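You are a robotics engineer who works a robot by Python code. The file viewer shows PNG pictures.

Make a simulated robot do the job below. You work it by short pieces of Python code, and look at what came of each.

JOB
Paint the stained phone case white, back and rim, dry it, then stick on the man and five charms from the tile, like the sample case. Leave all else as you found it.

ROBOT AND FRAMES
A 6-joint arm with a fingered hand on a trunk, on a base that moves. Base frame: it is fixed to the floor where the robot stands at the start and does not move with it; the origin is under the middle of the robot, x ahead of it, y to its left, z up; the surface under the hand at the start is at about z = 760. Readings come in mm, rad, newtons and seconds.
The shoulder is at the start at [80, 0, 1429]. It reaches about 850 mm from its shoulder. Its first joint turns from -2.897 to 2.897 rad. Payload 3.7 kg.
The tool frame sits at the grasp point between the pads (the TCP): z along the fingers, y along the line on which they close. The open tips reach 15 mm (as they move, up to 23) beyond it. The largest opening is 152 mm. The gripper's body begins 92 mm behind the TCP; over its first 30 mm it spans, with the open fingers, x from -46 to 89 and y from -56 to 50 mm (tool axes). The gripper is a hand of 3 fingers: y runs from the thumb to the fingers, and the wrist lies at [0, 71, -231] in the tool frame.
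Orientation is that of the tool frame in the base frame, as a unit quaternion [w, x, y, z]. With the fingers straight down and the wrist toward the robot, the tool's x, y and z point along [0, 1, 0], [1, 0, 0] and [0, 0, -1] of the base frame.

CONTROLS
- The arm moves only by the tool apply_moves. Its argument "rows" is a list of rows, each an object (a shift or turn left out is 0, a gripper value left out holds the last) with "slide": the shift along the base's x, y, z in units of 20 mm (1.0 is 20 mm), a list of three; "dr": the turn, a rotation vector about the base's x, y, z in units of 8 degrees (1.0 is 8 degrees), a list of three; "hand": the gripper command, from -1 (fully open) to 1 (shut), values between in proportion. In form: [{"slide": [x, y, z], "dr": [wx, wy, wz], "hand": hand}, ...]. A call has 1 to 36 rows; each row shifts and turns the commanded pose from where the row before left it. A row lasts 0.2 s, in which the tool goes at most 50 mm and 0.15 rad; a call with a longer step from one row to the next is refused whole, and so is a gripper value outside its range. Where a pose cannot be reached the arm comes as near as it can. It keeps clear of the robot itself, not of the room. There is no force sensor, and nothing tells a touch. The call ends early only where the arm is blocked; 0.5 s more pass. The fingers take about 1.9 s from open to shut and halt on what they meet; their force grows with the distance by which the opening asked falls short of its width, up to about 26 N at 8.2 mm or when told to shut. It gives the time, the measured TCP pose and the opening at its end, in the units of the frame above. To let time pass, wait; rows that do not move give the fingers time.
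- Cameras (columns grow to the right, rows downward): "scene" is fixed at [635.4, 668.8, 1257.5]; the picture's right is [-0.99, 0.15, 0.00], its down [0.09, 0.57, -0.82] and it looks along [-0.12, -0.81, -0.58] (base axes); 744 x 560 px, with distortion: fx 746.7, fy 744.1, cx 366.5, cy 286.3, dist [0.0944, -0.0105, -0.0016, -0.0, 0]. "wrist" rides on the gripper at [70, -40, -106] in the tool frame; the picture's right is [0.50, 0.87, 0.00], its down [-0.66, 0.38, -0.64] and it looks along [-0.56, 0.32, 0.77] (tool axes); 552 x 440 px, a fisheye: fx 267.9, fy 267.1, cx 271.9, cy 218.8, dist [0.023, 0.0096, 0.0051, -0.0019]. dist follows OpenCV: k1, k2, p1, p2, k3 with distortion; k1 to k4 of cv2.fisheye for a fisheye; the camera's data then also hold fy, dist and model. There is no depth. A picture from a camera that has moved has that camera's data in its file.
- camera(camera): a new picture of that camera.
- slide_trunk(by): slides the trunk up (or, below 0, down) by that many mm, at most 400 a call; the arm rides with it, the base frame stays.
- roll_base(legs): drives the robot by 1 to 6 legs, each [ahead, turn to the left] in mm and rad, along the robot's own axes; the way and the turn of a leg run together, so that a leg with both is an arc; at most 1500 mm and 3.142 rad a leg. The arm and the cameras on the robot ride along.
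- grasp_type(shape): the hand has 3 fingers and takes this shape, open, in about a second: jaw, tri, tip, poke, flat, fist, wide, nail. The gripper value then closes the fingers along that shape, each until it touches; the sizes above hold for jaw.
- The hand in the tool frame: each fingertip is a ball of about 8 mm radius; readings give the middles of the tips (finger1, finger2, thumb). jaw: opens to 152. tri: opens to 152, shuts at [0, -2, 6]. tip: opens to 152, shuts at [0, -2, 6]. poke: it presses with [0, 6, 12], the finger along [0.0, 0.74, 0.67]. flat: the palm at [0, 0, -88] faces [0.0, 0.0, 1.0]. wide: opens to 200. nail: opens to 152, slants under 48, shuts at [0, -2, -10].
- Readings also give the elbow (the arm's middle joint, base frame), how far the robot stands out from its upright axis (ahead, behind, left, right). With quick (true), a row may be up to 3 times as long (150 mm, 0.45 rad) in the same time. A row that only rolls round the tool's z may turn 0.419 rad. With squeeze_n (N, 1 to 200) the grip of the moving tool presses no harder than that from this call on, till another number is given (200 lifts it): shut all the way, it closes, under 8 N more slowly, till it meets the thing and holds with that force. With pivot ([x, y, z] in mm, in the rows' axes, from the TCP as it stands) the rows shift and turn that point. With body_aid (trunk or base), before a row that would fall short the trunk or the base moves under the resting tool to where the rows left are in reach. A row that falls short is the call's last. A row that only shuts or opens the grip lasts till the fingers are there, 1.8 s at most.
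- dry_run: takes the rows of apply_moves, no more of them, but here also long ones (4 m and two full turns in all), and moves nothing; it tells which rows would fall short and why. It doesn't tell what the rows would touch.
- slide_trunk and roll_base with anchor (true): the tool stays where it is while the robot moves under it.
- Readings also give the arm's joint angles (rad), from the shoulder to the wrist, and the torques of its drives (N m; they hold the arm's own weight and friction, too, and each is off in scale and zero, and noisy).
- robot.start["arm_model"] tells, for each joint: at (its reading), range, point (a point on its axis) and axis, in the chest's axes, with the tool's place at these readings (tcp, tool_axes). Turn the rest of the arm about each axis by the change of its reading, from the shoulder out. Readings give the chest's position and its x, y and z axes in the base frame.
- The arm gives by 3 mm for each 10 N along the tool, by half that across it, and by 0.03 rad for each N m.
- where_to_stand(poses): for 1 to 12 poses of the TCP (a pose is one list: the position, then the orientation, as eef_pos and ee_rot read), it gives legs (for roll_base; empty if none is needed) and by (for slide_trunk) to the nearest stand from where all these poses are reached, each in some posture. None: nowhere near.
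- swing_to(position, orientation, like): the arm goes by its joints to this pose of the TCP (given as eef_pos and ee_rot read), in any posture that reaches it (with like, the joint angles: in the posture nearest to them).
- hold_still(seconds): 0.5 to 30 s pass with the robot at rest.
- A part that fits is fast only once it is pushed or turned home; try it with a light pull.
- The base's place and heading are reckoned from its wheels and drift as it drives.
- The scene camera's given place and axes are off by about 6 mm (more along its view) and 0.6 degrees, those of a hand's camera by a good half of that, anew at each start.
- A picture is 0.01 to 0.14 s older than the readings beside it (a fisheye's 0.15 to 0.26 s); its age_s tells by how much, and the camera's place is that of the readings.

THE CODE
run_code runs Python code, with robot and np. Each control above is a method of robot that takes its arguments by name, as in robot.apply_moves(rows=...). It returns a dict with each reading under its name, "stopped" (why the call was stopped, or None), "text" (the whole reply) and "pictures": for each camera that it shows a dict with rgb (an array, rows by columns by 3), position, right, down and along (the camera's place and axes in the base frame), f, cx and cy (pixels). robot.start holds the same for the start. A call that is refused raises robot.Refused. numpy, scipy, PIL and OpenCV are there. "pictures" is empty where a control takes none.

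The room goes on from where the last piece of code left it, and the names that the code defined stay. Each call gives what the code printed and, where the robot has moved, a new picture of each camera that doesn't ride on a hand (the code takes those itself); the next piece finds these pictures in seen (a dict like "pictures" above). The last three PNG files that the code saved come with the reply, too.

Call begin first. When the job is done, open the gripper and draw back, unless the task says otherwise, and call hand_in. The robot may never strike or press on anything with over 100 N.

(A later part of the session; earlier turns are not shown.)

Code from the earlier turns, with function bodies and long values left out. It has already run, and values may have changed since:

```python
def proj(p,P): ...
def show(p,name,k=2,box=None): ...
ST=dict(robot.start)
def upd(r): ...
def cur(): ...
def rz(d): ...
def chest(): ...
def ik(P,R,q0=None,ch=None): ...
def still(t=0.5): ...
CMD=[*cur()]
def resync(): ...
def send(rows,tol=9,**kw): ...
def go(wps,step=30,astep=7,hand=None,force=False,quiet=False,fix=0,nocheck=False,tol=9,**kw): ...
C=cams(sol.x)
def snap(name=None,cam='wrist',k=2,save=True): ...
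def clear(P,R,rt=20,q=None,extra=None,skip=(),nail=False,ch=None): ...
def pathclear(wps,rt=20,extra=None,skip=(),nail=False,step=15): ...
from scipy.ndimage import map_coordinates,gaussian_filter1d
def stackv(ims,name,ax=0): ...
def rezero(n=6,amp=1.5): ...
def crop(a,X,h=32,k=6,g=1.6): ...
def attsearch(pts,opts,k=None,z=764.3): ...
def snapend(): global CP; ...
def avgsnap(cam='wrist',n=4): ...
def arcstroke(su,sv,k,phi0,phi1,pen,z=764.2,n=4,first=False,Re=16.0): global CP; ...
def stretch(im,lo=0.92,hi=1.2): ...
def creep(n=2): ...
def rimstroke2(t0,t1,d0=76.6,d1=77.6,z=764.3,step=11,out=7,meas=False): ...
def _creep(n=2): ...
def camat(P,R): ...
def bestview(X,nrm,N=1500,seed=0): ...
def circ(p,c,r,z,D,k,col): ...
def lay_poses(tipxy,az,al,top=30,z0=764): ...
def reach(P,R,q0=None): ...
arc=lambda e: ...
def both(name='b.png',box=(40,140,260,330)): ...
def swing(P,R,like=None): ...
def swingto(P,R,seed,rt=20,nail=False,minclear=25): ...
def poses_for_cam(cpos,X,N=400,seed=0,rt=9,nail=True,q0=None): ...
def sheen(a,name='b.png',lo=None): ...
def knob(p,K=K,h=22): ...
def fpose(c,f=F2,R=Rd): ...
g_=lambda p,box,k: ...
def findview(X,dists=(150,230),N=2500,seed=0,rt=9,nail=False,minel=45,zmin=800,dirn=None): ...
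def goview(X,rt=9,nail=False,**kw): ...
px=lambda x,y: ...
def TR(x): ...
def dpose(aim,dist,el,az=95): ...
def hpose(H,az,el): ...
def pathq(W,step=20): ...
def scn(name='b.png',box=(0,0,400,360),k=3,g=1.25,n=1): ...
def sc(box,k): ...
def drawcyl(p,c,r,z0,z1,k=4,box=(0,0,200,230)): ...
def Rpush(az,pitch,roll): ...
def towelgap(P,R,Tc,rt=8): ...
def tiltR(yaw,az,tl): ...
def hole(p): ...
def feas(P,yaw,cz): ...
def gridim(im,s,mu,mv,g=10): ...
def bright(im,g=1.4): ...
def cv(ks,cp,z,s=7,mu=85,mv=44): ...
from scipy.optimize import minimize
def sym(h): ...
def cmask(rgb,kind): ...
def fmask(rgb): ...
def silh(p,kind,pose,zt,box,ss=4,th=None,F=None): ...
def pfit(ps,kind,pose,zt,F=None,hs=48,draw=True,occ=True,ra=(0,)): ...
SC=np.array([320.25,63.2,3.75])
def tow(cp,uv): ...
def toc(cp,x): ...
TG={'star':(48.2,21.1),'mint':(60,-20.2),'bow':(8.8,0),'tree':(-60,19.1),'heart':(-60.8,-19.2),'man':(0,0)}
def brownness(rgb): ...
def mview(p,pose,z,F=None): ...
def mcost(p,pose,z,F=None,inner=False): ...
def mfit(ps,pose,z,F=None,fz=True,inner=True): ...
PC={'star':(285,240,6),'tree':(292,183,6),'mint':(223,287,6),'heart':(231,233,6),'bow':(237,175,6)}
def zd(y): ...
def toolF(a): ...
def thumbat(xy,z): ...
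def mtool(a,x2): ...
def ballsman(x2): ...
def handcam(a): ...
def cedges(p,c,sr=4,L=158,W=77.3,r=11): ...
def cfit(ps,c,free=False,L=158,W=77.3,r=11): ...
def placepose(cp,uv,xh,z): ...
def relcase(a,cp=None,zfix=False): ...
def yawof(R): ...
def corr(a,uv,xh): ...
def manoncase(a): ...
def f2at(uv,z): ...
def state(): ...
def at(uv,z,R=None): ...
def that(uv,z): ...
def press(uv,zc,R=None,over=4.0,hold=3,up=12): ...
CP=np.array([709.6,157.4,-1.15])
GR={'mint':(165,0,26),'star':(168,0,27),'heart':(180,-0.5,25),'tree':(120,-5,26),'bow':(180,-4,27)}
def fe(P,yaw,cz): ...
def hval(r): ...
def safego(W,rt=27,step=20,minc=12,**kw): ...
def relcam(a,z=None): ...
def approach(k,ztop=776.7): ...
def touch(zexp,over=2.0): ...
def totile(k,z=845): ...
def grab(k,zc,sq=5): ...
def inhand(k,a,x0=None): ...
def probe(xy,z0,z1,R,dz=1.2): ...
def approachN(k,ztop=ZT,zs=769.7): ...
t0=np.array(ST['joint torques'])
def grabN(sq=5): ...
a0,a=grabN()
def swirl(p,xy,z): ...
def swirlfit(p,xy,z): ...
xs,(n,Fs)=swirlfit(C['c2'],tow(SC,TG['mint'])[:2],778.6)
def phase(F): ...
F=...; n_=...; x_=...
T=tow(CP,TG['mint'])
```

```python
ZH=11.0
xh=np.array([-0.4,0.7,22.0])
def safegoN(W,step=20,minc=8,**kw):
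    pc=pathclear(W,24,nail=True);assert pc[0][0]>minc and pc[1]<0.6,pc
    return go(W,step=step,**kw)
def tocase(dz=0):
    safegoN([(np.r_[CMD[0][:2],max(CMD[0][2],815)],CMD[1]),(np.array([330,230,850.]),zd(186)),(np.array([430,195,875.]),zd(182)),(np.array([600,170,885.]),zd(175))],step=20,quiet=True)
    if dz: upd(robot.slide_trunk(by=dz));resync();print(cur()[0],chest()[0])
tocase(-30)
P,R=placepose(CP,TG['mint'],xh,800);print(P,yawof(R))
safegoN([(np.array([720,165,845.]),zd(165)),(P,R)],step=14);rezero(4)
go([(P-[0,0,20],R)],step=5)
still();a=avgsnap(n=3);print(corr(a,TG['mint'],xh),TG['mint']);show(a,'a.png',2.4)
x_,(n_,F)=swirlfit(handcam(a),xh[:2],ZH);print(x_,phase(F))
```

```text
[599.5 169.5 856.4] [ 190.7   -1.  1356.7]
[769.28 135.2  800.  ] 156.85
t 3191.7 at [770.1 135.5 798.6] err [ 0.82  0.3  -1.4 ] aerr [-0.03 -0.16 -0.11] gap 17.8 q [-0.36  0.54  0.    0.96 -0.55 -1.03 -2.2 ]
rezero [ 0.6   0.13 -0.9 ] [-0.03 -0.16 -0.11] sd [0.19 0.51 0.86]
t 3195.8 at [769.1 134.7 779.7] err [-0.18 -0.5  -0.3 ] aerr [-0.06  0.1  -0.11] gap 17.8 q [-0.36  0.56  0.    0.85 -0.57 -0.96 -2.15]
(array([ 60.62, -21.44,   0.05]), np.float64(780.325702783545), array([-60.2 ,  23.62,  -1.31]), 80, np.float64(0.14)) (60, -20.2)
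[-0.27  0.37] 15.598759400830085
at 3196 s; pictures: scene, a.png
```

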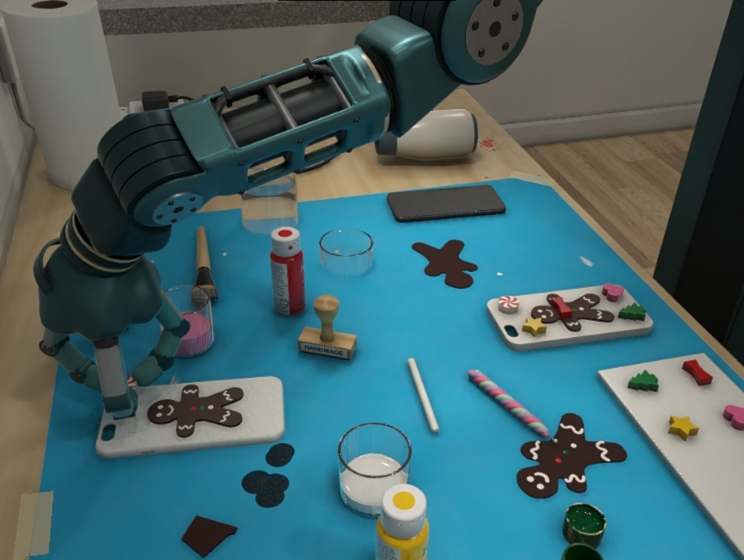

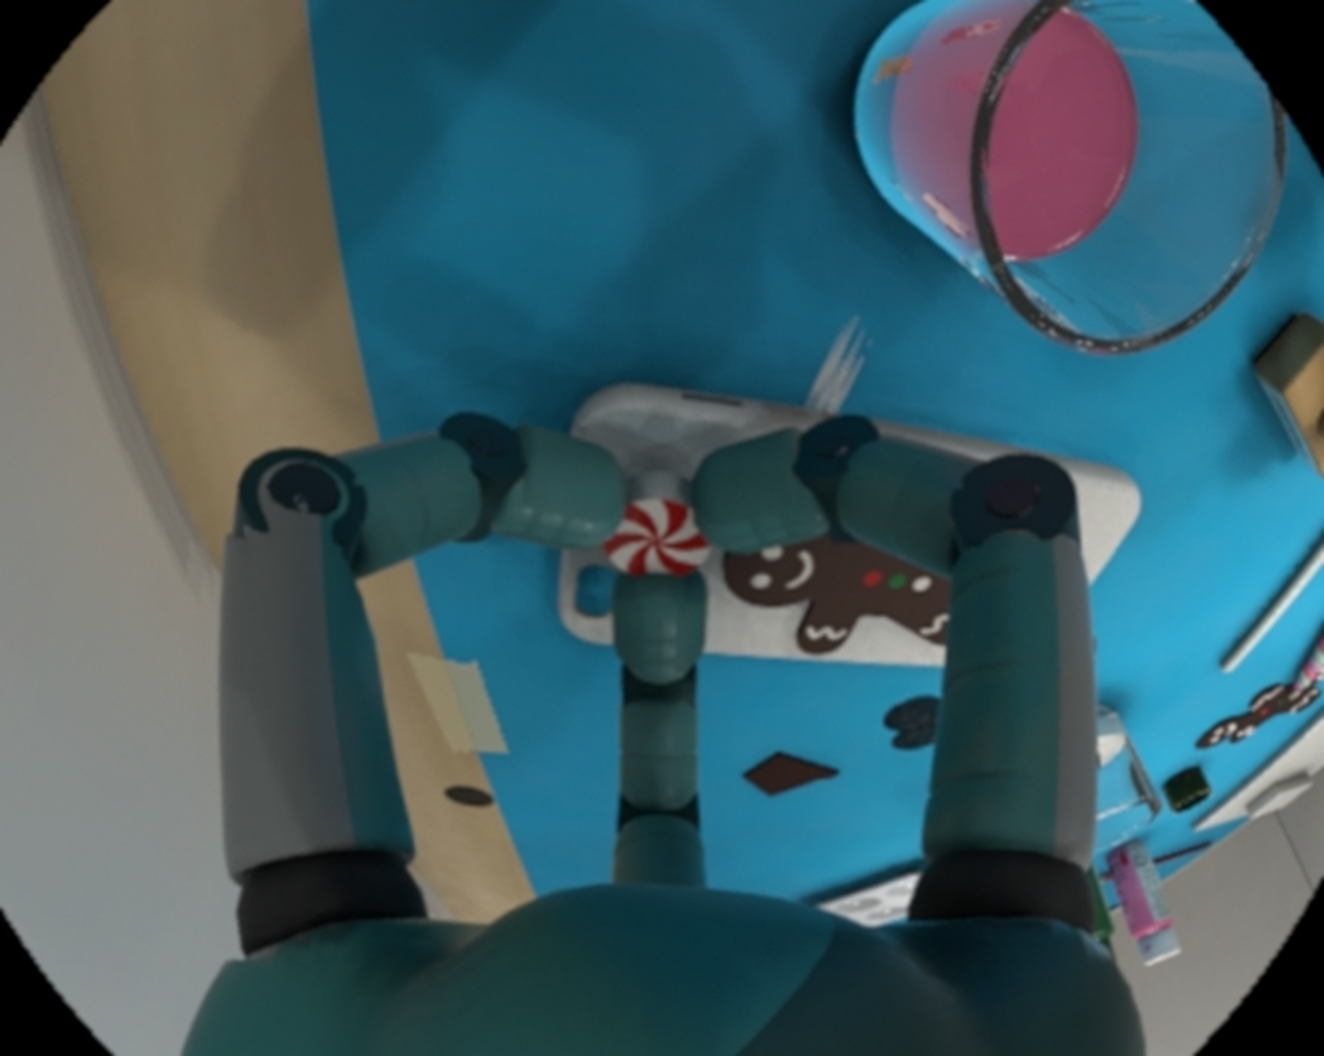

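```python
def fixxy(a,uv,xh,dz=0):
    now,zt,c0,n,res=corr(a,uv,xh);d=rz(c0[2])[:2,:2]@(np.array(uv)-now[:2]);print('now',now.round(1),'zt',round(zt,1),n,res)
    assert np.abs(d).max()<6
    send([{'slide':[d[0]/40,d[1]/40,dz/40],'dr':[0,0,-np.clip(now[2],-4,4)/16]}]*2);still(.5);return avgsnap(n=2)
def lower(uv,xh,zmin=766.5,dz=1.2):
    t0=np.array(ST['joint torques']);last=None
    while CMD[0][2]-dz>zmin:
        send([{'slide':[0,0,-dz/20]}]);still(.5);a=snap();r=corr(a,uv,xh);dt=(np.array(ST['joint torques'])-t0)[[1,3]]
        print(round(CMD[0][2],1),cur()[0][2],'zt',round(r[1],1),r[0].round(1),dt.round(1),[t[2] for t in ST['fingertips']])
        if dt[0]<-1.0 and dt[1]<-0.5: break
    return a
a=fixxy(a,TG['mint'],xh,-5);a=fixxy(a,TG['mint'],xh,-2);a=lower(TG['mint'],xh,767)
```

```text
now [ 60.6 -21.4   0.1] zt 780.3 80 0.14
now [ 59.9 -21.1   0. ] zt 775.2 72 0.22
771.8 772.8 zt 772.3 [ 60.3 -19.4   0.2] [0.2 0. ] [-10.2, -10.3, -10.9]
770.6 771.3 zt 771.0 [ 60.2 -19.3   0.2] [ 0.  -0.2] [-10.2, -10.3, -10.9]
769.4 771.0 zt 769.6 [ 59.9 -19.2   0.2] [ 0.1 -0.4] [-10.2, -10.3, -10.9]
768.2 768.9 zt 768.7 [ 60.1 -19.3   0.2] [-0.1  0. ] [-10.2, -10.3, -10.9]
at 3204 s; pictures: scene
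```

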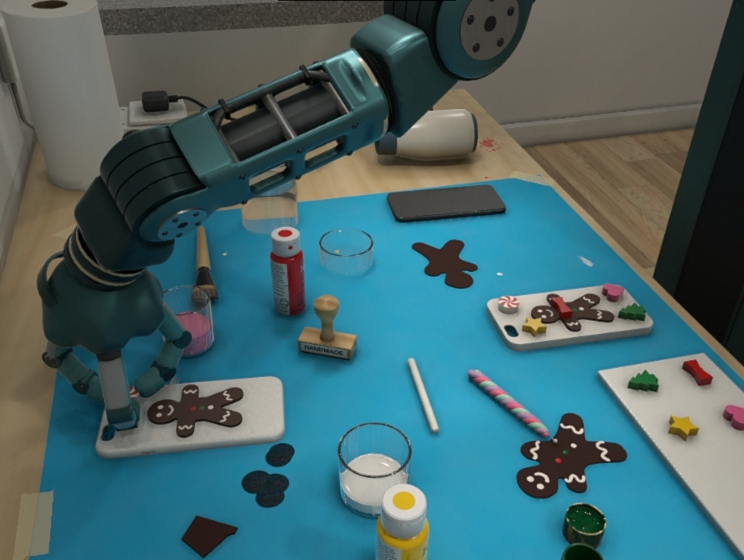

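```python
def pieceoncase(a,k,zt_top=None):
    c0,zt,n,res=relcase(a);c=relcam(a,zt);z=(780.3 if k=='bow' else 777.8) if zt_top is None else zt_top
    x,f,ims=pfit([c],k,tow(c0,TG[k]),z,ra=(0,))
    if k=='mint': x[:2]=swirlfit(c,x[:2],z)[0];x[2]=phase(swirl(c,x[:2],z)[1])
    return toc(c0,x),c0+np.r_[a['tcp'][0][:2],0],ims,f
def release(h=0.55):
    send([{'hand':h}]*2);still(.5);print(ST['fingertips'])
    send([{'slide':[0,0,3/20]}]*2+[{'slide':[0,0,8/20]}]*3)
release()
safegoN([(np.array([735,178,830.]),zd(170))],step=12,quiet=True);still();a=avgsnap(n=3)
r=pieceoncase(a,'mint');print(r[0],r[1],manoncase(a)[0]);show(a,'a.png',2.4)
```

```text
[[21.6, 11.2, -9.9], [-22.4, 11.8, -9.7], [-0.5, -25.1, -10.5]]
[ 59.29 -18.79  -5.69] [709.34 157.22  -1.32] [-1.18  0.6  -1.16]
at 3210 s; pictures: scene, a.png
```

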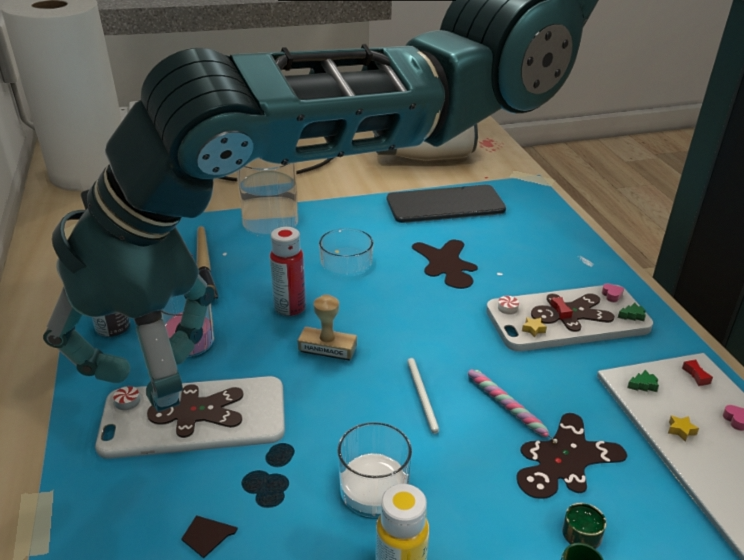

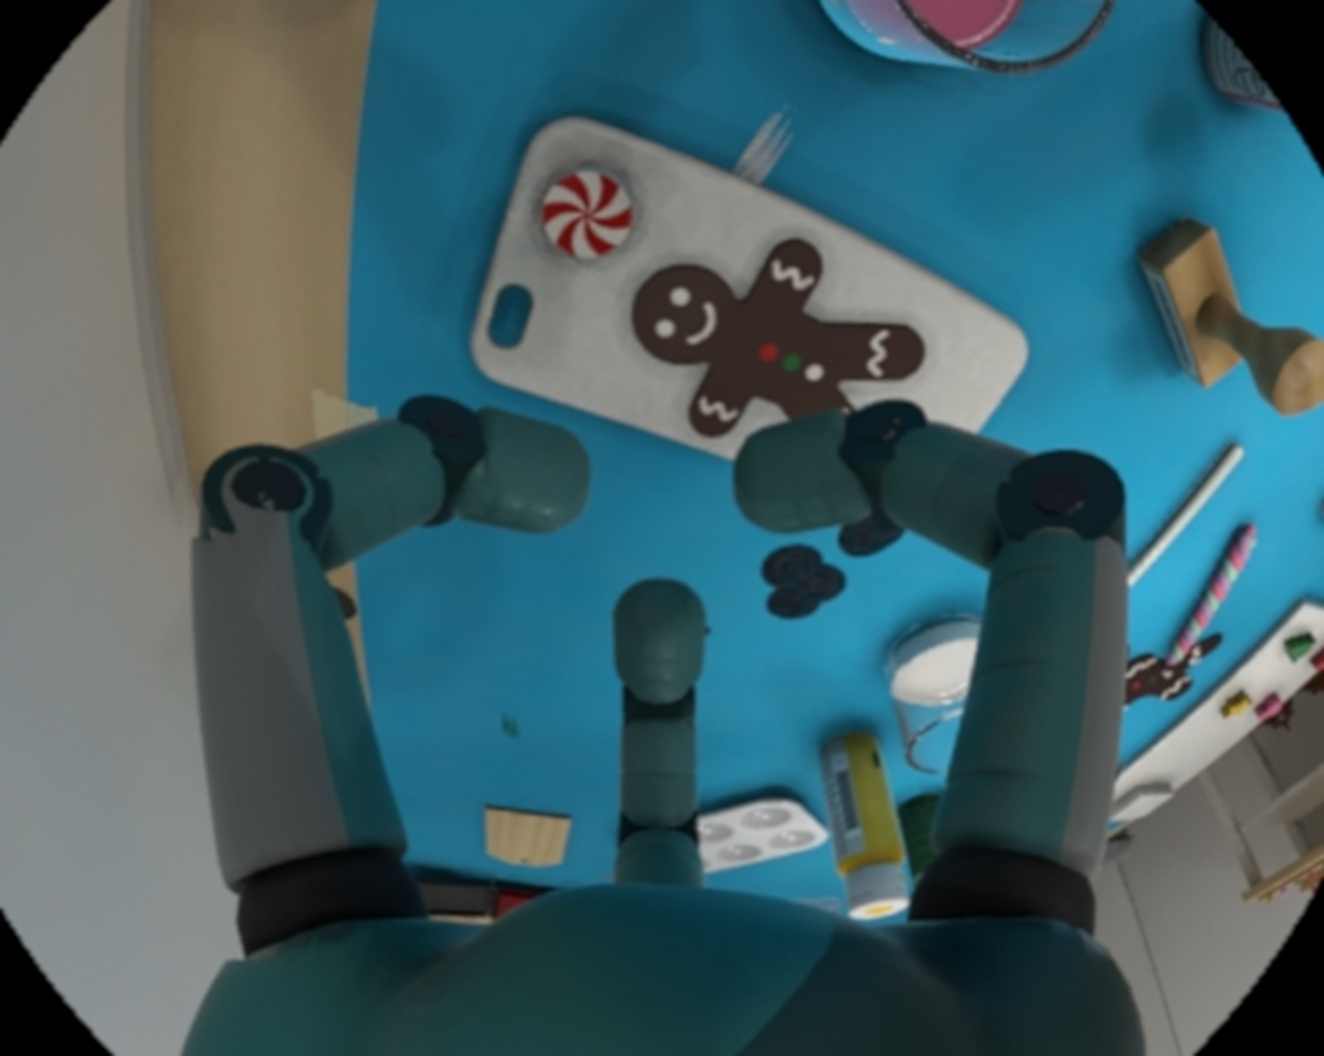

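```python
send([{'hand':1.0}]*2,squeeze_n=15)
CP=np.array([709.5,157.3,-1.3])
def pressN(uv,ztop,yaw,over=6.0,hold=4):
    R=zd(yaw);zc=ztop-1.0
    safegoN([at(uv,zc+16,R),at(uv,zc+5,R)],step=10,quiet=True);rezero(4);go([at(uv,zc+3,R)],step=3,quiet=True);still(.5);t0=np.array(ST['joint torques'])
    a=snap();c0=relcase(a)[0];d=tow(c0,uv)[:2];print('off',d.round(1))
    if np.abs(d).max()<4: send([{'slide':[d[0]/20,d[1]/20,0]}])
    send([{'slide':[0,0,-(3+over)/100]}]*5);still(.5);dt=(np.array(ST['joint torques'])-t0)[[1,3]];print('cmd',round(CMD[0][2],1),cur()[0],dt.round(1),ST['fingertips'])
    n=0
    while dt[0]>-2.8 and dt[1]>-2.0 and n<3:
        send([{'slide':[0,0,-1.3/20]}]);still(.5);dt=(np.array(ST['joint torques'])-t0)[[1,3]];print('cmd',round(CMD[0][2],1),cur()[0],dt.round(1));n+=1
    a=snap();still(hold);up=zc+3-CMD[0][2]
    send([{'slide':[0,0,up/80]}]*4+[{'slide':[0,0,7/20]}]*2);return a
a1=pressN((59.3,-18.8),777.8,157)
safegoN([(np.array([735,178,830.]),zd(170))],step=12,quiet=True);still();a=avgsnap(n=3)
r=pieceoncase(a,'mint');print(r[0],r[1],manoncase(a)[0]);stackv([bright(a1['rgb']),bright(a['rgb'])],'a.png',1)
```

```text
rezero [0.49 0.02 0.13] [ 0.2   0.37 -0.  ] sd [0.35 0.69 0.37]
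off [-0.9  1.5]
cmd 770.8 [769.  139.5 776.1] [-4.4 -2.6] [[5.8, 2.4, -9.1], [-5.8, 2.6, -10.3], [-0.1, -7.2, -10.0]]
[ 59.32 -18.8   -5.47] [710.64 157.64  -1.4 ] [-1.03  0.49 -1.14]
at 3227 s; pictures: scene, a.png
```

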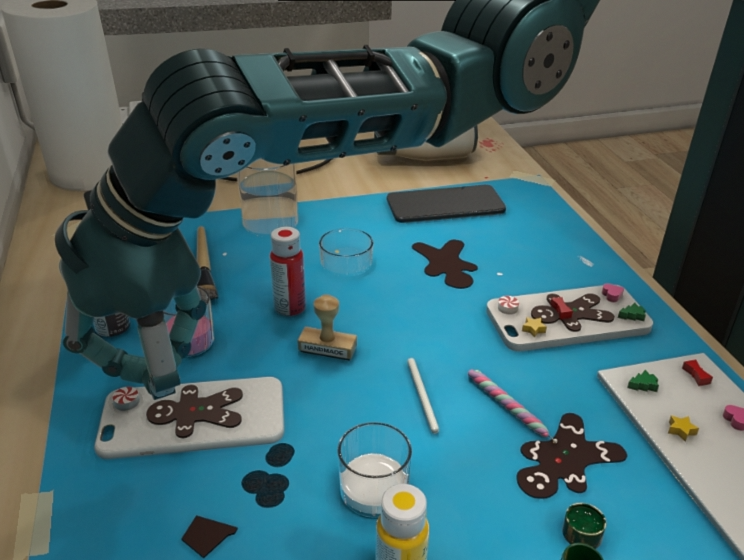

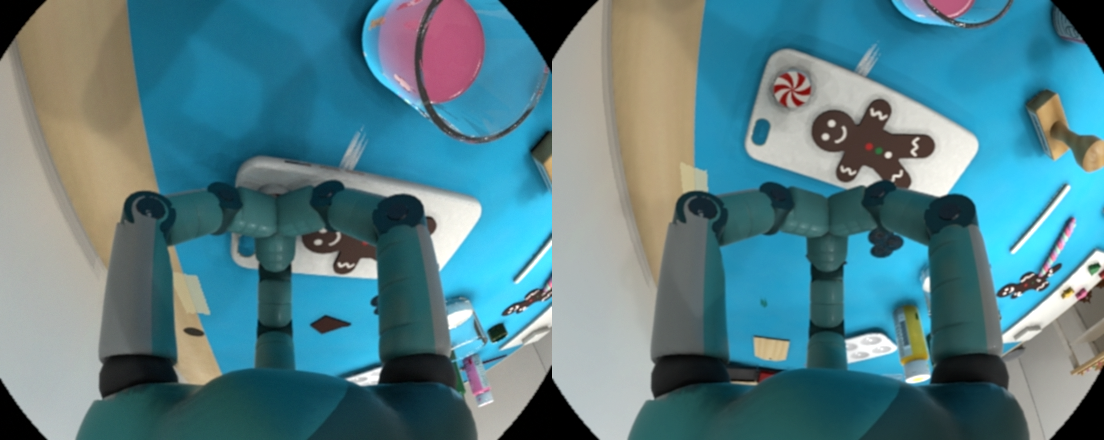

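```python
def pushtest(k,uv,yaw,az,zs=773.5,h=0.52,steps=(6,2,2)):
    send([{'hand':h}]*2,squeeze_n=8);R=zd(yaw)
    safegoN([at(uv,zs+22,R),at(uv,zs+10,R)],step=10,quiet=True);still(.5)
    a=snap();c0=relcase(a)[0];d=tow(c0,uv)[:2];zt=relcase(a)[1]
    send([{'slide':[d[0]/40,d[1]/40,(zs-zt)/40]}]*2);dd=np.array([np.cos(np.radians(az)),np.sin(np.radians(az))]);P0=CMD[0].copy();ims=[]
    for s_ in (0,)+tuple(steps):
        if s_: send([{'slide':[dd[0]*s_/60,dd[1]*s_/60,0]}]*3)
        still(.5);a=avgsnap(n=2);r=pieceoncase(a,k);c0=relcase(a)[0];print(s_,'piece',r[0].round(1),'hand on case',toc(c0,np.zeros(3))[:2].round(1),'case',r[1].round(1));ims.append(crop(handcam(a),np.array([0,0,5.]),110,1.8,1.6))
    go([(np.r_[P0[:2]+dd*(sum(steps)-6),P0[2]],CMD[1]),(np.r_[P0[:2]+dd*(sum(steps)-6),P0[2]+25],CMD[1])],step=5,quiet=True);stackv(ims,'a.png',1)
pushtest('mint',(59.3,-18.8),157,37,steps=(7,2.5,2.5))
```

```text
0 piece [ 58.8 -19.   -6. ] hand on case [ 59.1 -18.6] case [710.2 159.   -1.1]
7 piece [ 59.4 -18.9  -5.7] hand on case [ 64.9 -14. ] case [710.5 158.8  -1.4]
2.5 piece [ 58.8 -18.9  -5.5] hand on case [ 66.1 -12.9] case [710.9 159.1  -1.4]
2.5 piece [ 59.2 -18.8  -5.5] hand on case [ 66.8 -13.2] case [712.3 160.1  -0.8]
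at 3238 s; pictures: scene, a.png
```

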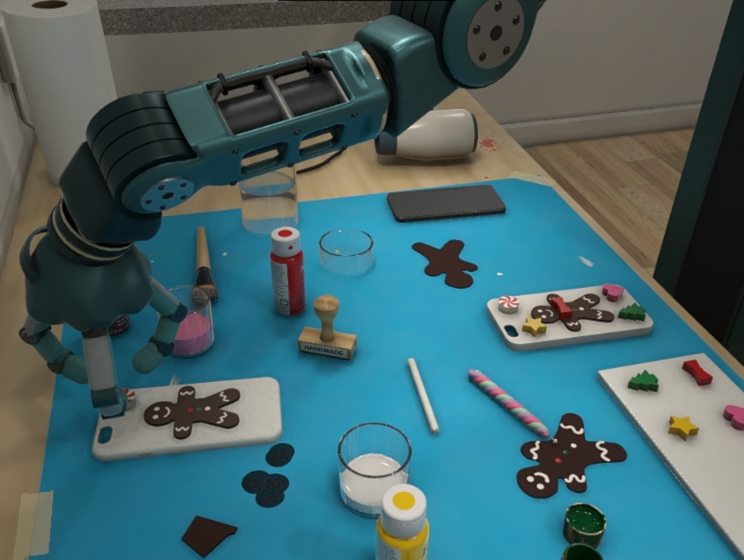

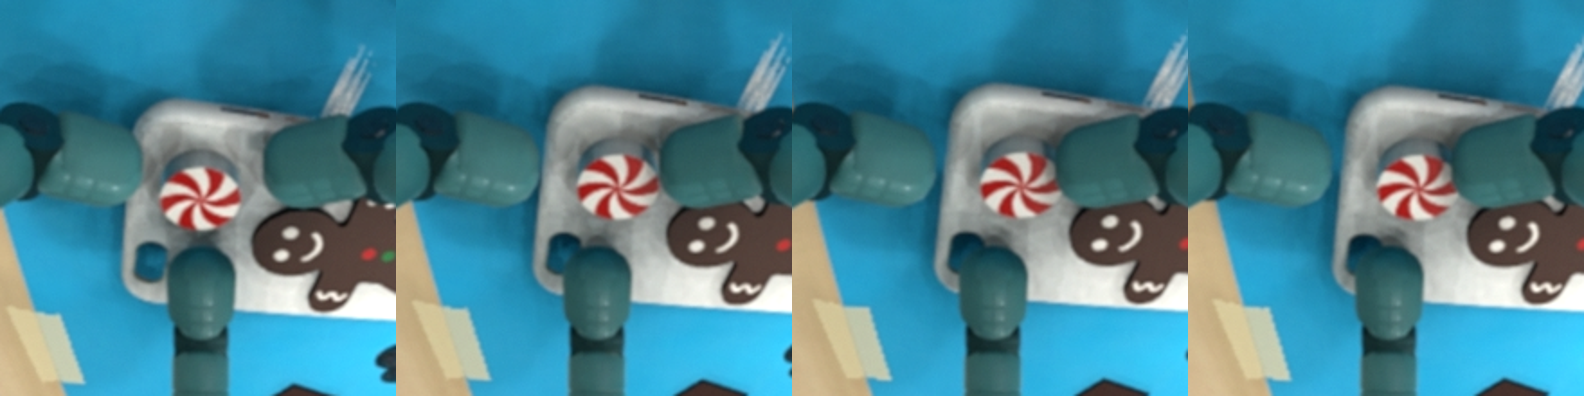

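```python
CP=np.array([712.0,159.6,-0.8])
def totileN(k,z=815,dz=0):
    ps_,gc,ro=GR[k];y=max(PC[k][2]+ps_,186)
    safegoN([(np.r_[CMD[0][:2],830],CMD[1]),(np.array([700,175,850.]),zd(172)),(np.array([600,170,865.]),zd(178))],step=25,quiet=True)
    if dz: upd(robot.slide_trunk(by=dz));resync();print(cur()[0],chest()[0])
    safegoN([(np.array([430,195,865.]),zd(186)),(np.array([330,220,835.]),zd(188)),(np.r_[PC[k][:2],z],zd(y))],step=25,quiet=True)
def touchN(z0=768.5,zmin=763.5):
    send([{'slide':[0,0,(z0-CMD[0][2])/60]}]*3);still(.5);t0=np.array(ST['joint torques']);f0=np.array(ST['fingertips'])[:,2];e0=cur()[0][2]-CMD[0][2]
    while CMD[0][2]-1.2>zmin:
        send([{'slide':[0,0,-1.2/20]}]);still(.5);dt=(np.array(ST['joint torques'])-t0)[[1,3]];df=np.array(ST['fingertips'])[:,2]-f0;print(round(CMD[0][2],1),cur()[0][2],dt.round(1),df.round(1))
        if dt[1]<-0.5 or df.min()<-1.2 or cur()[0][2]<766.3: break
send([{'hand':0.48}]*2,squeeze_n=5)
totileN('star',dz=30);a,ims=approachN('star',zs=768);touchN();a1=snap()
stackv(ims+[crop(handcam(p),np.array([0,0,6.]),80,2,1.4) for p in (a,a1)],'a.png',1)
```

```text
[600.7 168.2 894.4] [ 190.3   -0.6 1382. ]
rezero [ 0.2  -0.11  0.47] [ 0.16 -0.01  0.2 ] sd [0.43 0.62 0.76]
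rel [ 0.24 -2.    6.48] d [ 0.24 -2.  ] dy -0.7 z 782.0 33
rel [0.11 0.29 6.62] d [0.11 0.29] dy 0.2 z 773.7 36
767.3 767.5 [ 0.6 -0.2] [0. 0. 0.]
766.1 766.4 [ 0.6 -0.2] [0. 0. 0.]
764.9 766.2 [ 0.2 -0.9] [0.  0.2 0. ]
at 3256 s; pictures: scene, a.png
```

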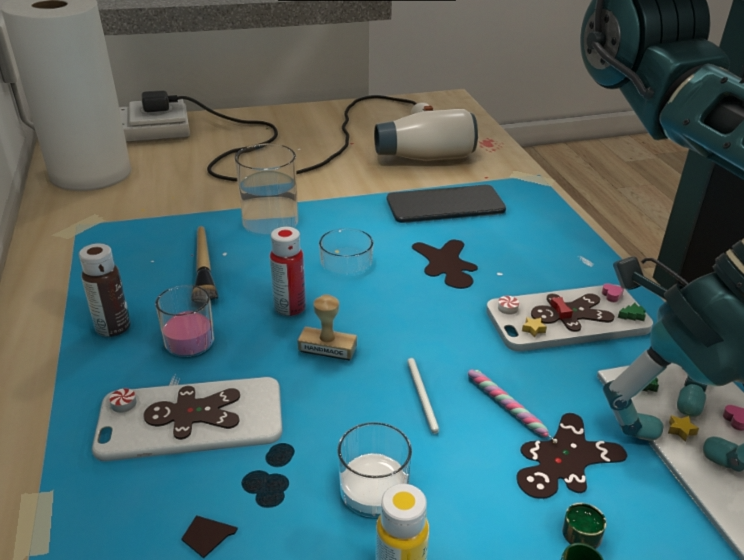

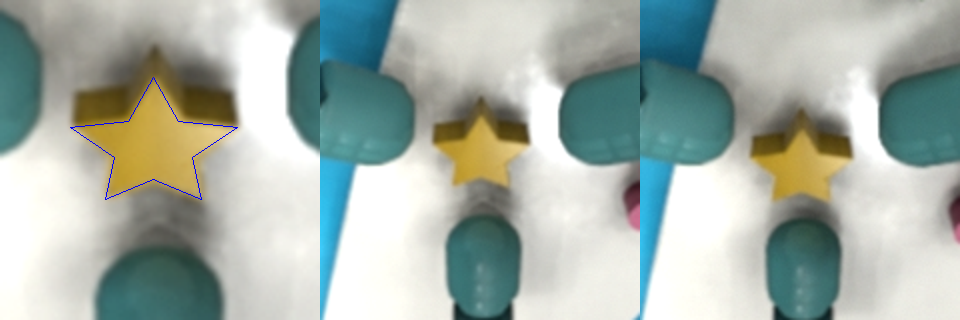

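```python
def inhand(k,a,x0=None,z=None):
    ps_,gc,ro=GR[k];th=180-ps_
    if x0 is None: x0=np.r_[rz(th)[:2,:2]@np.array([-gc,0]),th]
    return pfit([handcam(a)],k,x0,ZH if z is None else z,ra=(-10,0,10))
a0,a=grabN()
xh,f,ims=inhand('star',a);print(xh,f)
stackv(ims+[crop(handcam(p),np.array([0,0,6.]),64,2.5,1.4) for p in (a0,a)],'a.png',1)
```

```text
25.3 [[17.4, 9.5, -10.0], [-15.5, 8.6, -9.8], [0.2, -20.7, -10.5]] [286.1 240.9 766. ]
0.0 [[8.0, 4.1, -7.8], [-6.4, 3.2, -8.7], [-0.9, -9.6, -8.6]]
[  8.28 -14.05  12.63] 81.76715122448036
at 3259 s; pictures: scene, a.png
```

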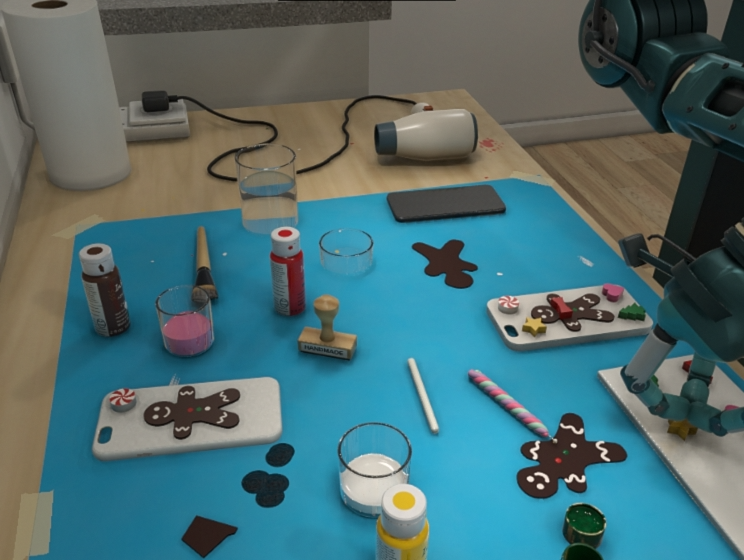

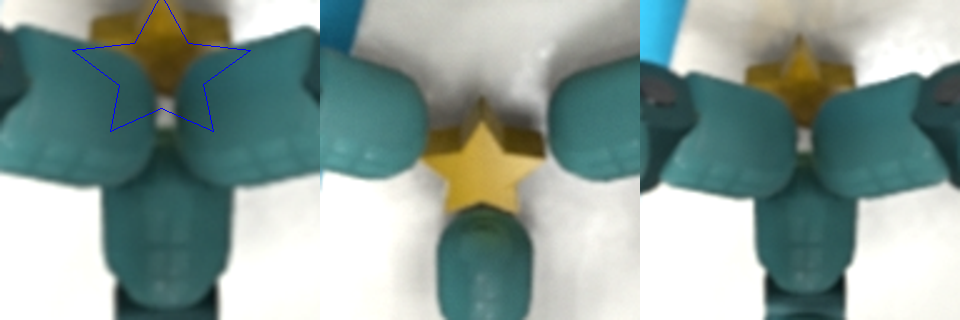

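```python
send([{'slide':[0,0,0.3]}]);send([{'hand':0.5}]*2)
a,ims=approachN('star',zs=768);touchN()
def closeN(sq=5,nmax=6):
    last=None
    for i in range(nmax):
        send([{'hand':1.0}],squeeze_n=sq);g=ST['finger_gap'];print(g,ST['fingertips'],cur()[0][2])
        if last is not None and abs(g-last)<0.4 and i>=2: break
        last=g
    return avgsnap(n=2)
a0=closeN()
stackv(ims+[crop(handcam(p),np.array([0,0,6.]),64,2.5,1.4) for p in (a,a0)],'a.png',1)
```

```text
rezero [-0.35  1.24 -0.12] [-0.16  0.01 -0.12] sd [0.83 0.55 0.61]
rel [ 0.92 -1.51  7.18] d [ 0.92 -1.51] dy 0.3 z 781.3 28
rel [-0.22 -0.19  7.26] d [-0.22 -0.19] dy -0.1 z 773.5 36
767.3 768.1 [ 0.2 -0.1] [0. 0. 0.]
766.1 766.1 [ 0.1 -0.3] [0. 0. 0.]
17.3 [[13.9, 8.1, -10.0], [-15.3, 7.2, -9.1], [-0.5, -18.0, -10.1]] 766.2
18.3 [[14.3, 7.6, -10.5], [-15.1, 7.7, -10.0], [-0.2, -16.8, -11.6]] 765.8
18.3 [[14.3, 7.6, -10.5], [-15.1, 7.7, -10.0], [-0.2, -16.8, -11.6]] 765.7
at 3272 s; pictures: scene, a.png
```

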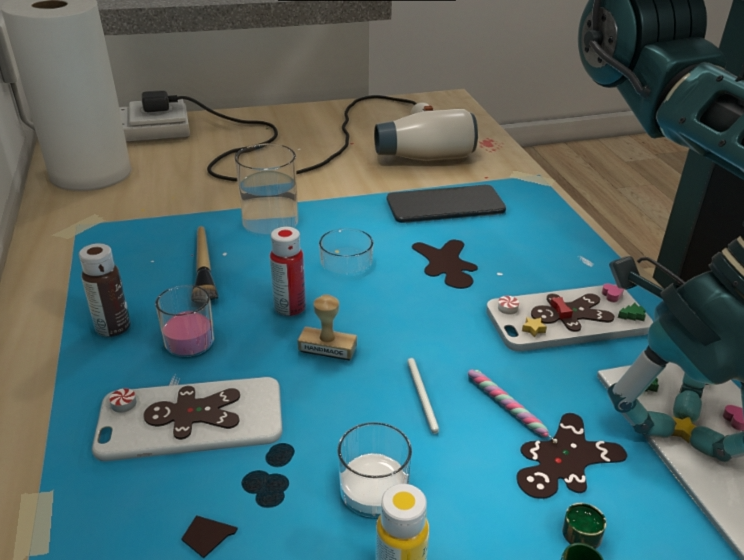

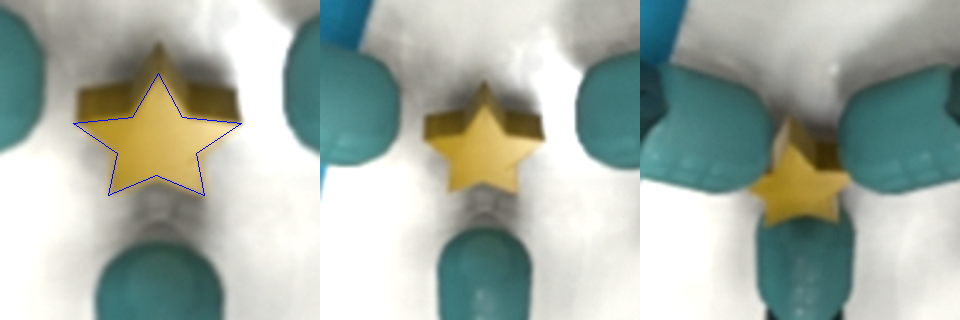

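```python
def liftN():
    send([{'slide':[0,0,4/20]}]*2+[{'slide':[0,0,8/20]}]*2);still(.7);print(ST['finger_gap'],ST['fingertips']);return avgsnap(n=3)
a=liftN()
for z in (11,13):
    xh,f,ims=inhand('star',a,z=z);print(z,xh,f)
stackv(ims+[crop(handcam(p),np.array([0,0,6.]),64,2.5,1.4) for p in (a0,a)],'a.png',1)
```

```text
18.3 [[14.3, 7.6, -10.5], [-15.1, 7.7, -10.0], [-0.2, -16.8, -11.6]]
11 [-0.67  2.96 16.91] 14.647507447978356
13 [ 0.16  1.58 16.79] 15.706717908900334
at 3274 s; pictures: scene, a.png
```

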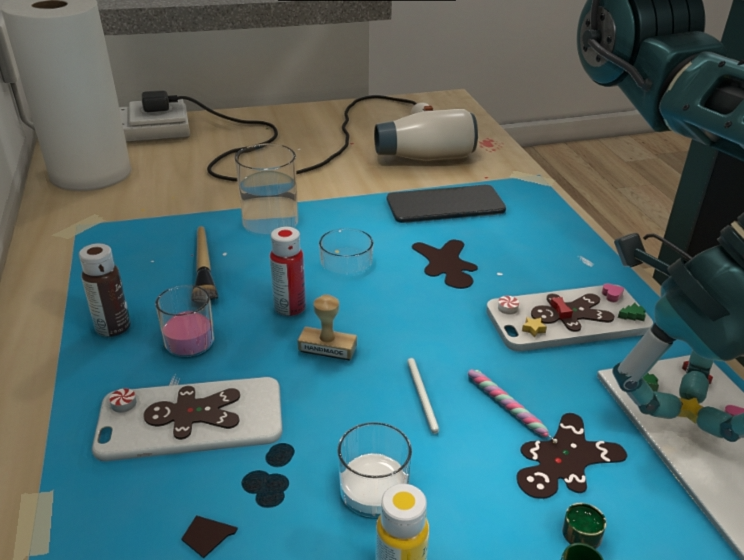

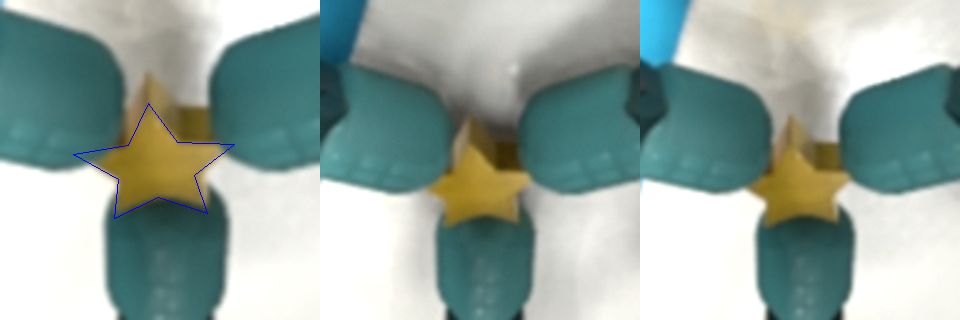

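```python
xh=np.array([-0.6,2.8,16.9]);UV=(47.8,20.9)
tocase(-25)
P,R=placepose(CP,UV,xh,800);print(P,yawof(R))
safegoN([(np.array([720,175,845.]),zd(168)),(P,R)],step=14,quiet=True);rezero(4)
go([(P-[0,0,17],R)],step=5,quiet=True)
still();a=avgsnap(n=3);xh,f,ims=inhand('star',a,xh);print(xh,f)
a=fixxy(a,UV,xh,-5);a=fixxy(a,UV,xh,-4);a=lower(UV,xh,768.3);show(a,'a.png',2.4)
```

```text
[600.3 169.3 861.5] [ 189.4   -0.  1361. ]
[759.81 176.98 800.  ] 162.3
rezero [ 2.54 -0.13 -0.6 ] [-0.15 -0.18  0.04] sd [0.21 0.18 0.3 ]
[-0.55  4.11 17.99] 25.37771539513581
now [47.5 21.9  0.8] zt 781.8 93 0.2
now [47.6 20.8  0.2] zt 777.9 98 0.23
772.8 771.9 zt 772.3 [47.9 21.6 -0.2] [ 0.3 -0.5] [-10.6, -11.0, -11.6]
771.6 771.9 zt 771.2 [47.9 21.6 -0.2] [ 0.3 -0.2] [-10.6, -11.0, -11.6]
770.4 770.1 zt 770.1 [48.  21.7 -0.2] [ 0.1 -0.5] [-10.6, -11.0, -11.6]
769.2 768.9 zt 769.4 [48.2 21.  -0.3] [-0.8 -0.5] [-11.6, -11.0, -10.8]
at 3295 s; pictures: scene, a.png
```

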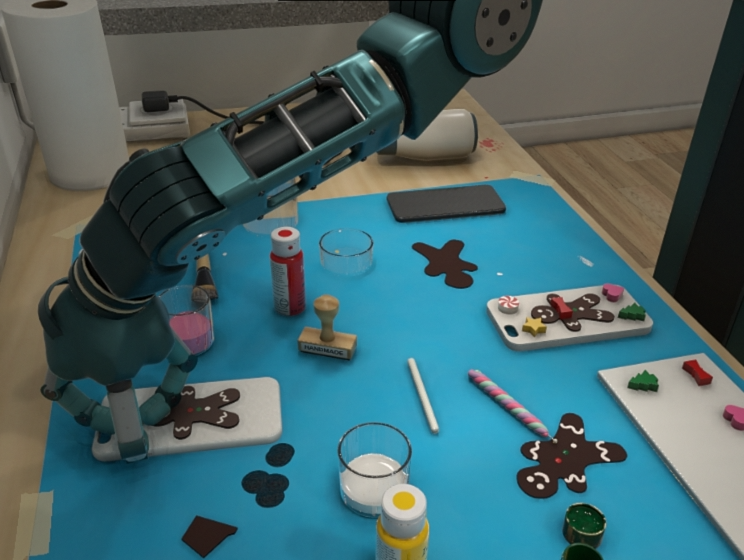

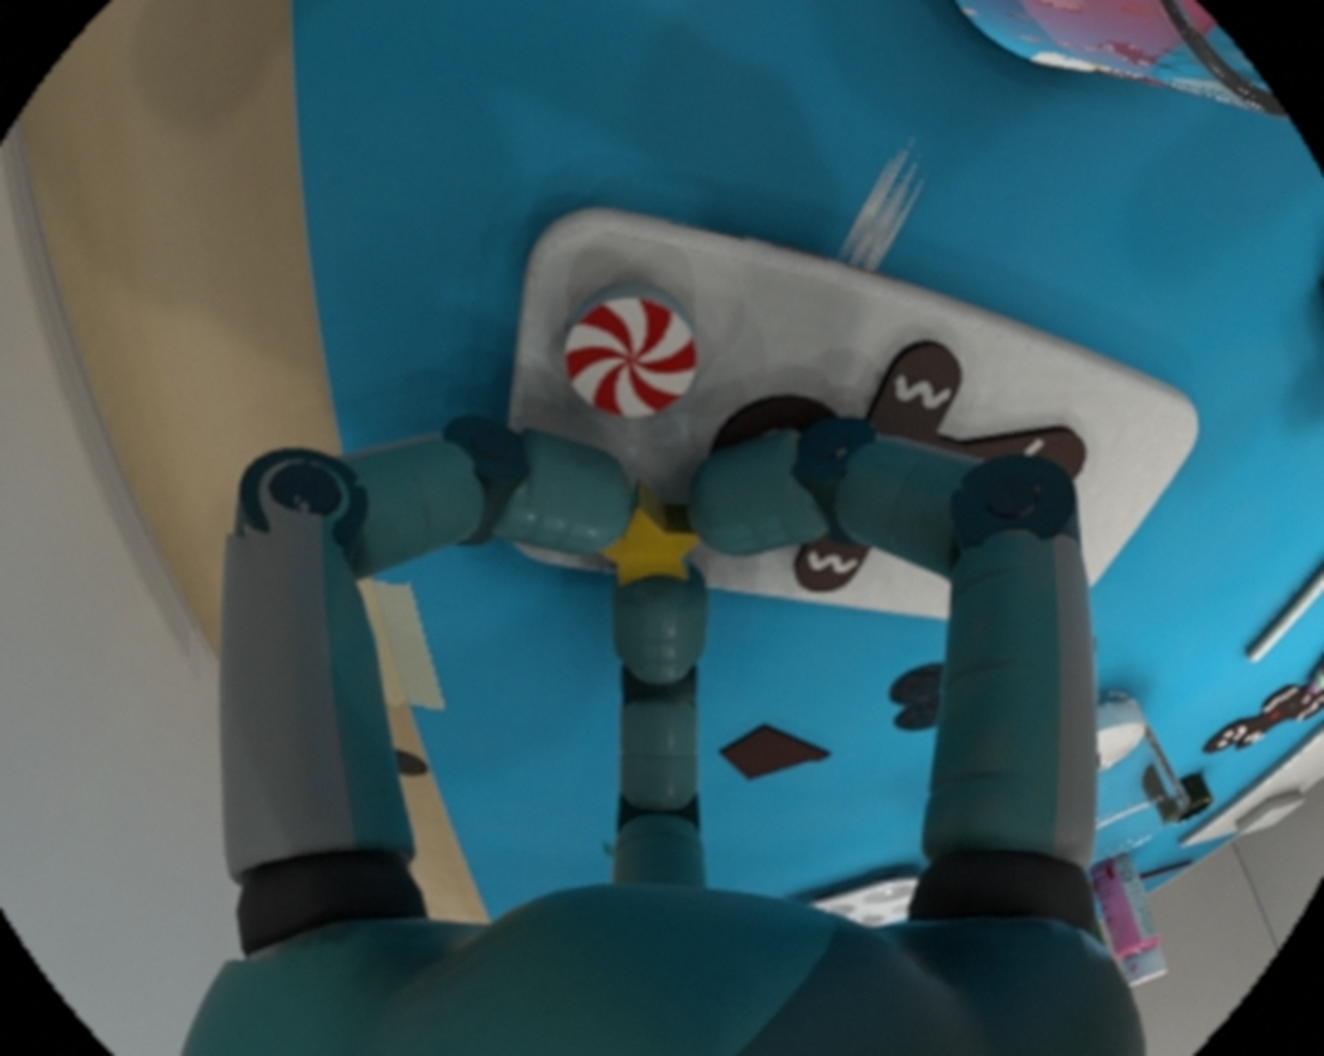

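```python
send([{'slide':[0,0,1.2/20]}]);release(0.6)
def look(k,P=(735,178,830.),yaw=170):
    safegoN([(np.array(P,float),zd(yaw))],step=12,quiet=True);still();a=avgsnap(n=3)
    r=pieceoncase(a,k);print(k,r[0].round(1),'case',r[1].round(1),'man',manoncase(a)[0].round(1),round(r[3]));return a,r
a,r=look('star',(745,205,825.));stackv([bright(a['rgb'])[:320,60:460].repeat(3,0).repeat(3,1)],'a.png');stackv(r[2],'b.png')
```

```text
[[18.8, 11.5, -11.1], [-19.1, 10.7, -9.2], [0.8, -21.6, -11.5]]
star [47.3 21.9  1.7] case [712.6 158.7  -0.7] man [-1.2  0.7 -1.2] 88
at 3301 s; pictures: scene, a.png, b.png
```

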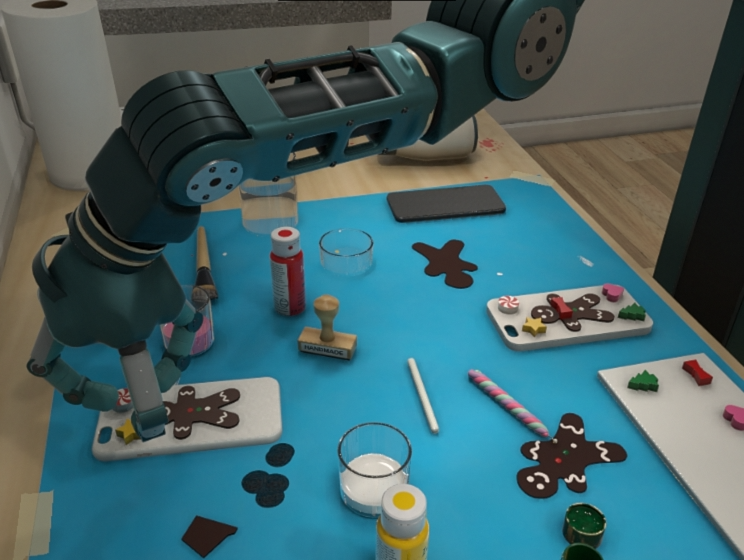

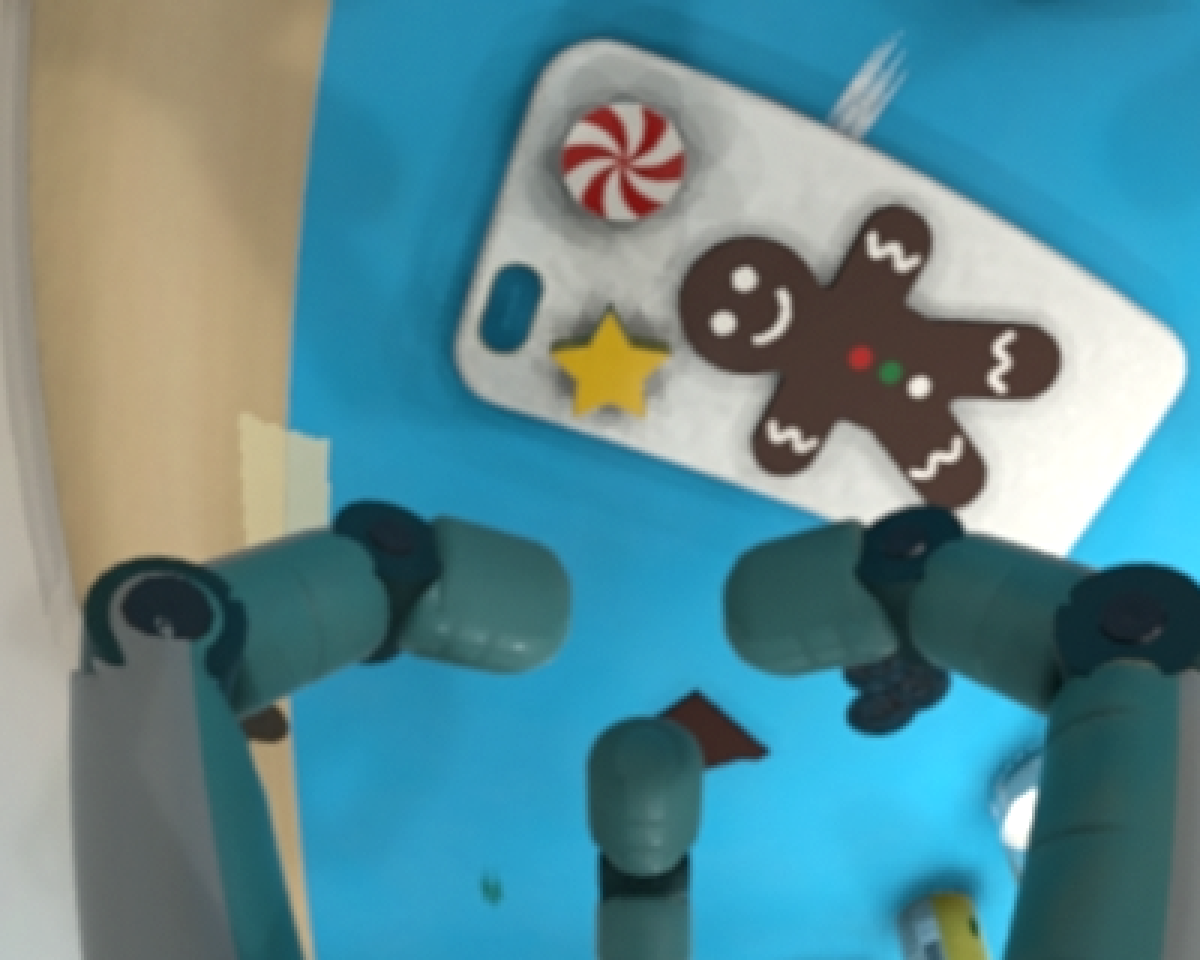

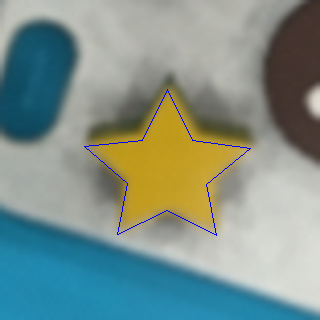

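```python
CP=np.array([712.3,159.2,-0.75])
send([{'hand':1.0}]*2,squeeze_n=15);send([{'hand':1.0}])
a1=pressN((47.3,21.9),777.8,165)
pushtest('star',(47.3,21.9),165,45,zs=774,steps=(9,2.5,2.5))
```

```text
rezero [-0.46 -0.43  1.2 ] [-0.11  0.38  0.05] sd [0.94 0.51 0.71]
off [0.5 0. ]
cmd 770.8 [761.9 182.3 776. ] [-4.5 -2.4] [[6.0, 3.2, -11.2], [-5.7, 3.0, -9.4], [0.5, -7.3, -10.8]]
0 piece [46.8 22.1  0.1] hand on case [46.8 22. ] case [713.2 159.3  -0.5]
9 piece [46.8 22.2 -0.2] hand on case [52.8 28.7] case [713.8 158.5  -0.4]
2.5 piece [46.7 22.2 -0.9] hand on case [53.3 28.1] case [714.2 159.8  -0.4]
2.5 piece [46.7 22.1 -0.3] hand on case [53.1 28.1] case [716.3 163.1  -0.3]
at 3326 s; pictures: scene, a.png
```

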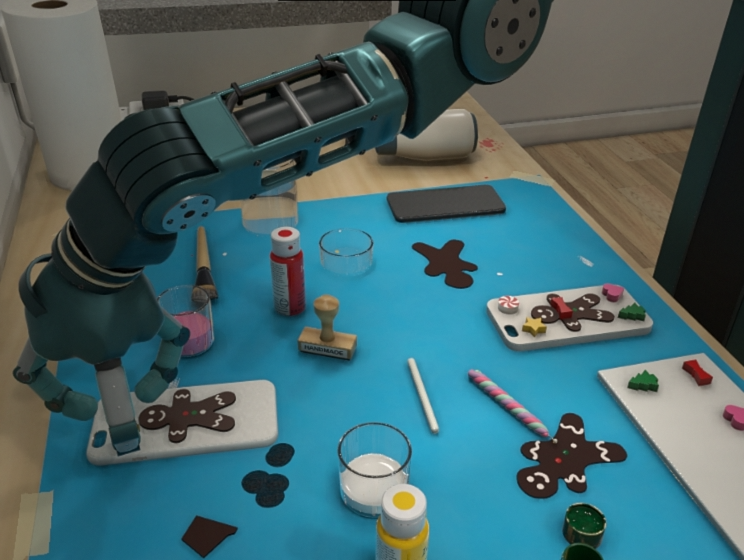

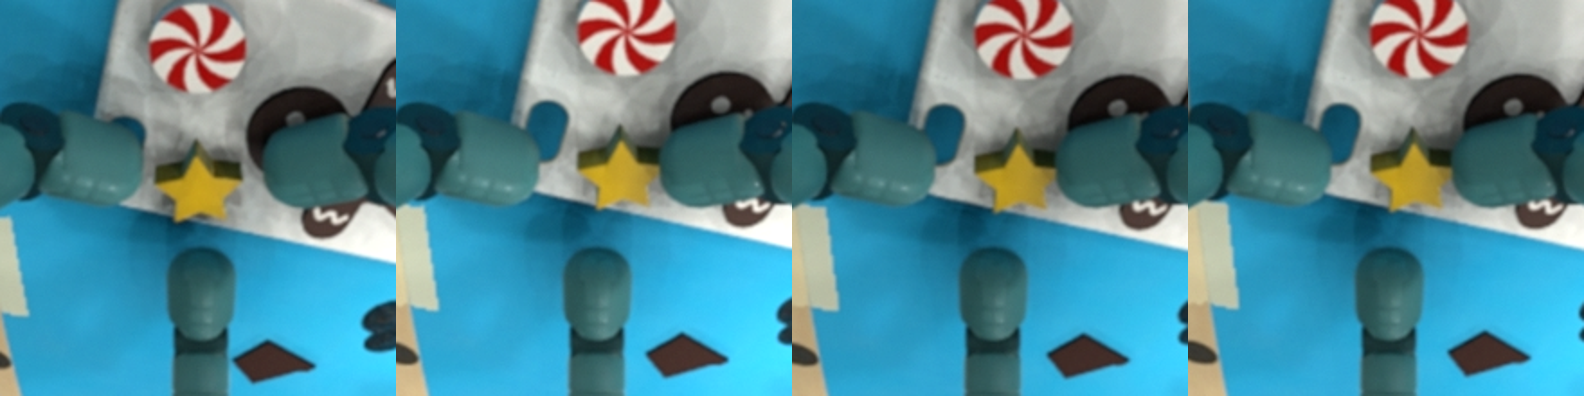

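```python
CP=np.array([715.8,162.5,-0.3])
send([{'hand':0.52}]*2,squeeze_n=5)
totileN('heart',dz=25);a,ims=approachN('heart',zs=768);touchN();a0=closeN()
stackv(ims+[crop(handcam(p),np.array([0,0,6.]),64,2.5,1.4) for p in (a,a0)],'a.png',1)
```

```text
[600.5 170.4 888.4] [ 192.    -1.2 1383.6]
rezero [-1.31  0.13  1.35] [ 0.06 -0.28 -0.29] sd [0.57 0.55 0.43]
rel [ 1.68 -0.46  5.75] d [ 1.18 -0.51] dy -1.1 z 781.9 37
rel [ 0.86 -0.69  5.14] d [ 0.37 -0.73] dy -0.8 z 772.1 53
767.3 766.8 [0.1 0.2] [0. 0. 0.]
766.1 766.4 [-0.5 -0.5] [0. 0. 0.]
764.9 766.6 [-0.6 -0.5] [0. 0. 0.]
25.6 [[16.6, 10.7, -10.5], [-17.1, 10.0, -10.9], [-0.3, -20.4, -10.3]] 766.3
15.6 [[10.2, 7.7, -10.7], [-12.8, 6.2, -9.9], [0.4, -17.9, -10.2]] 766.0
15.6 [[11.0, 7.2, -11.1], [-11.8, 7.0, -10.6], [-0.9, -16.9, -11.2]] 765.6
at 3346 s; pictures: scene, a.png
```

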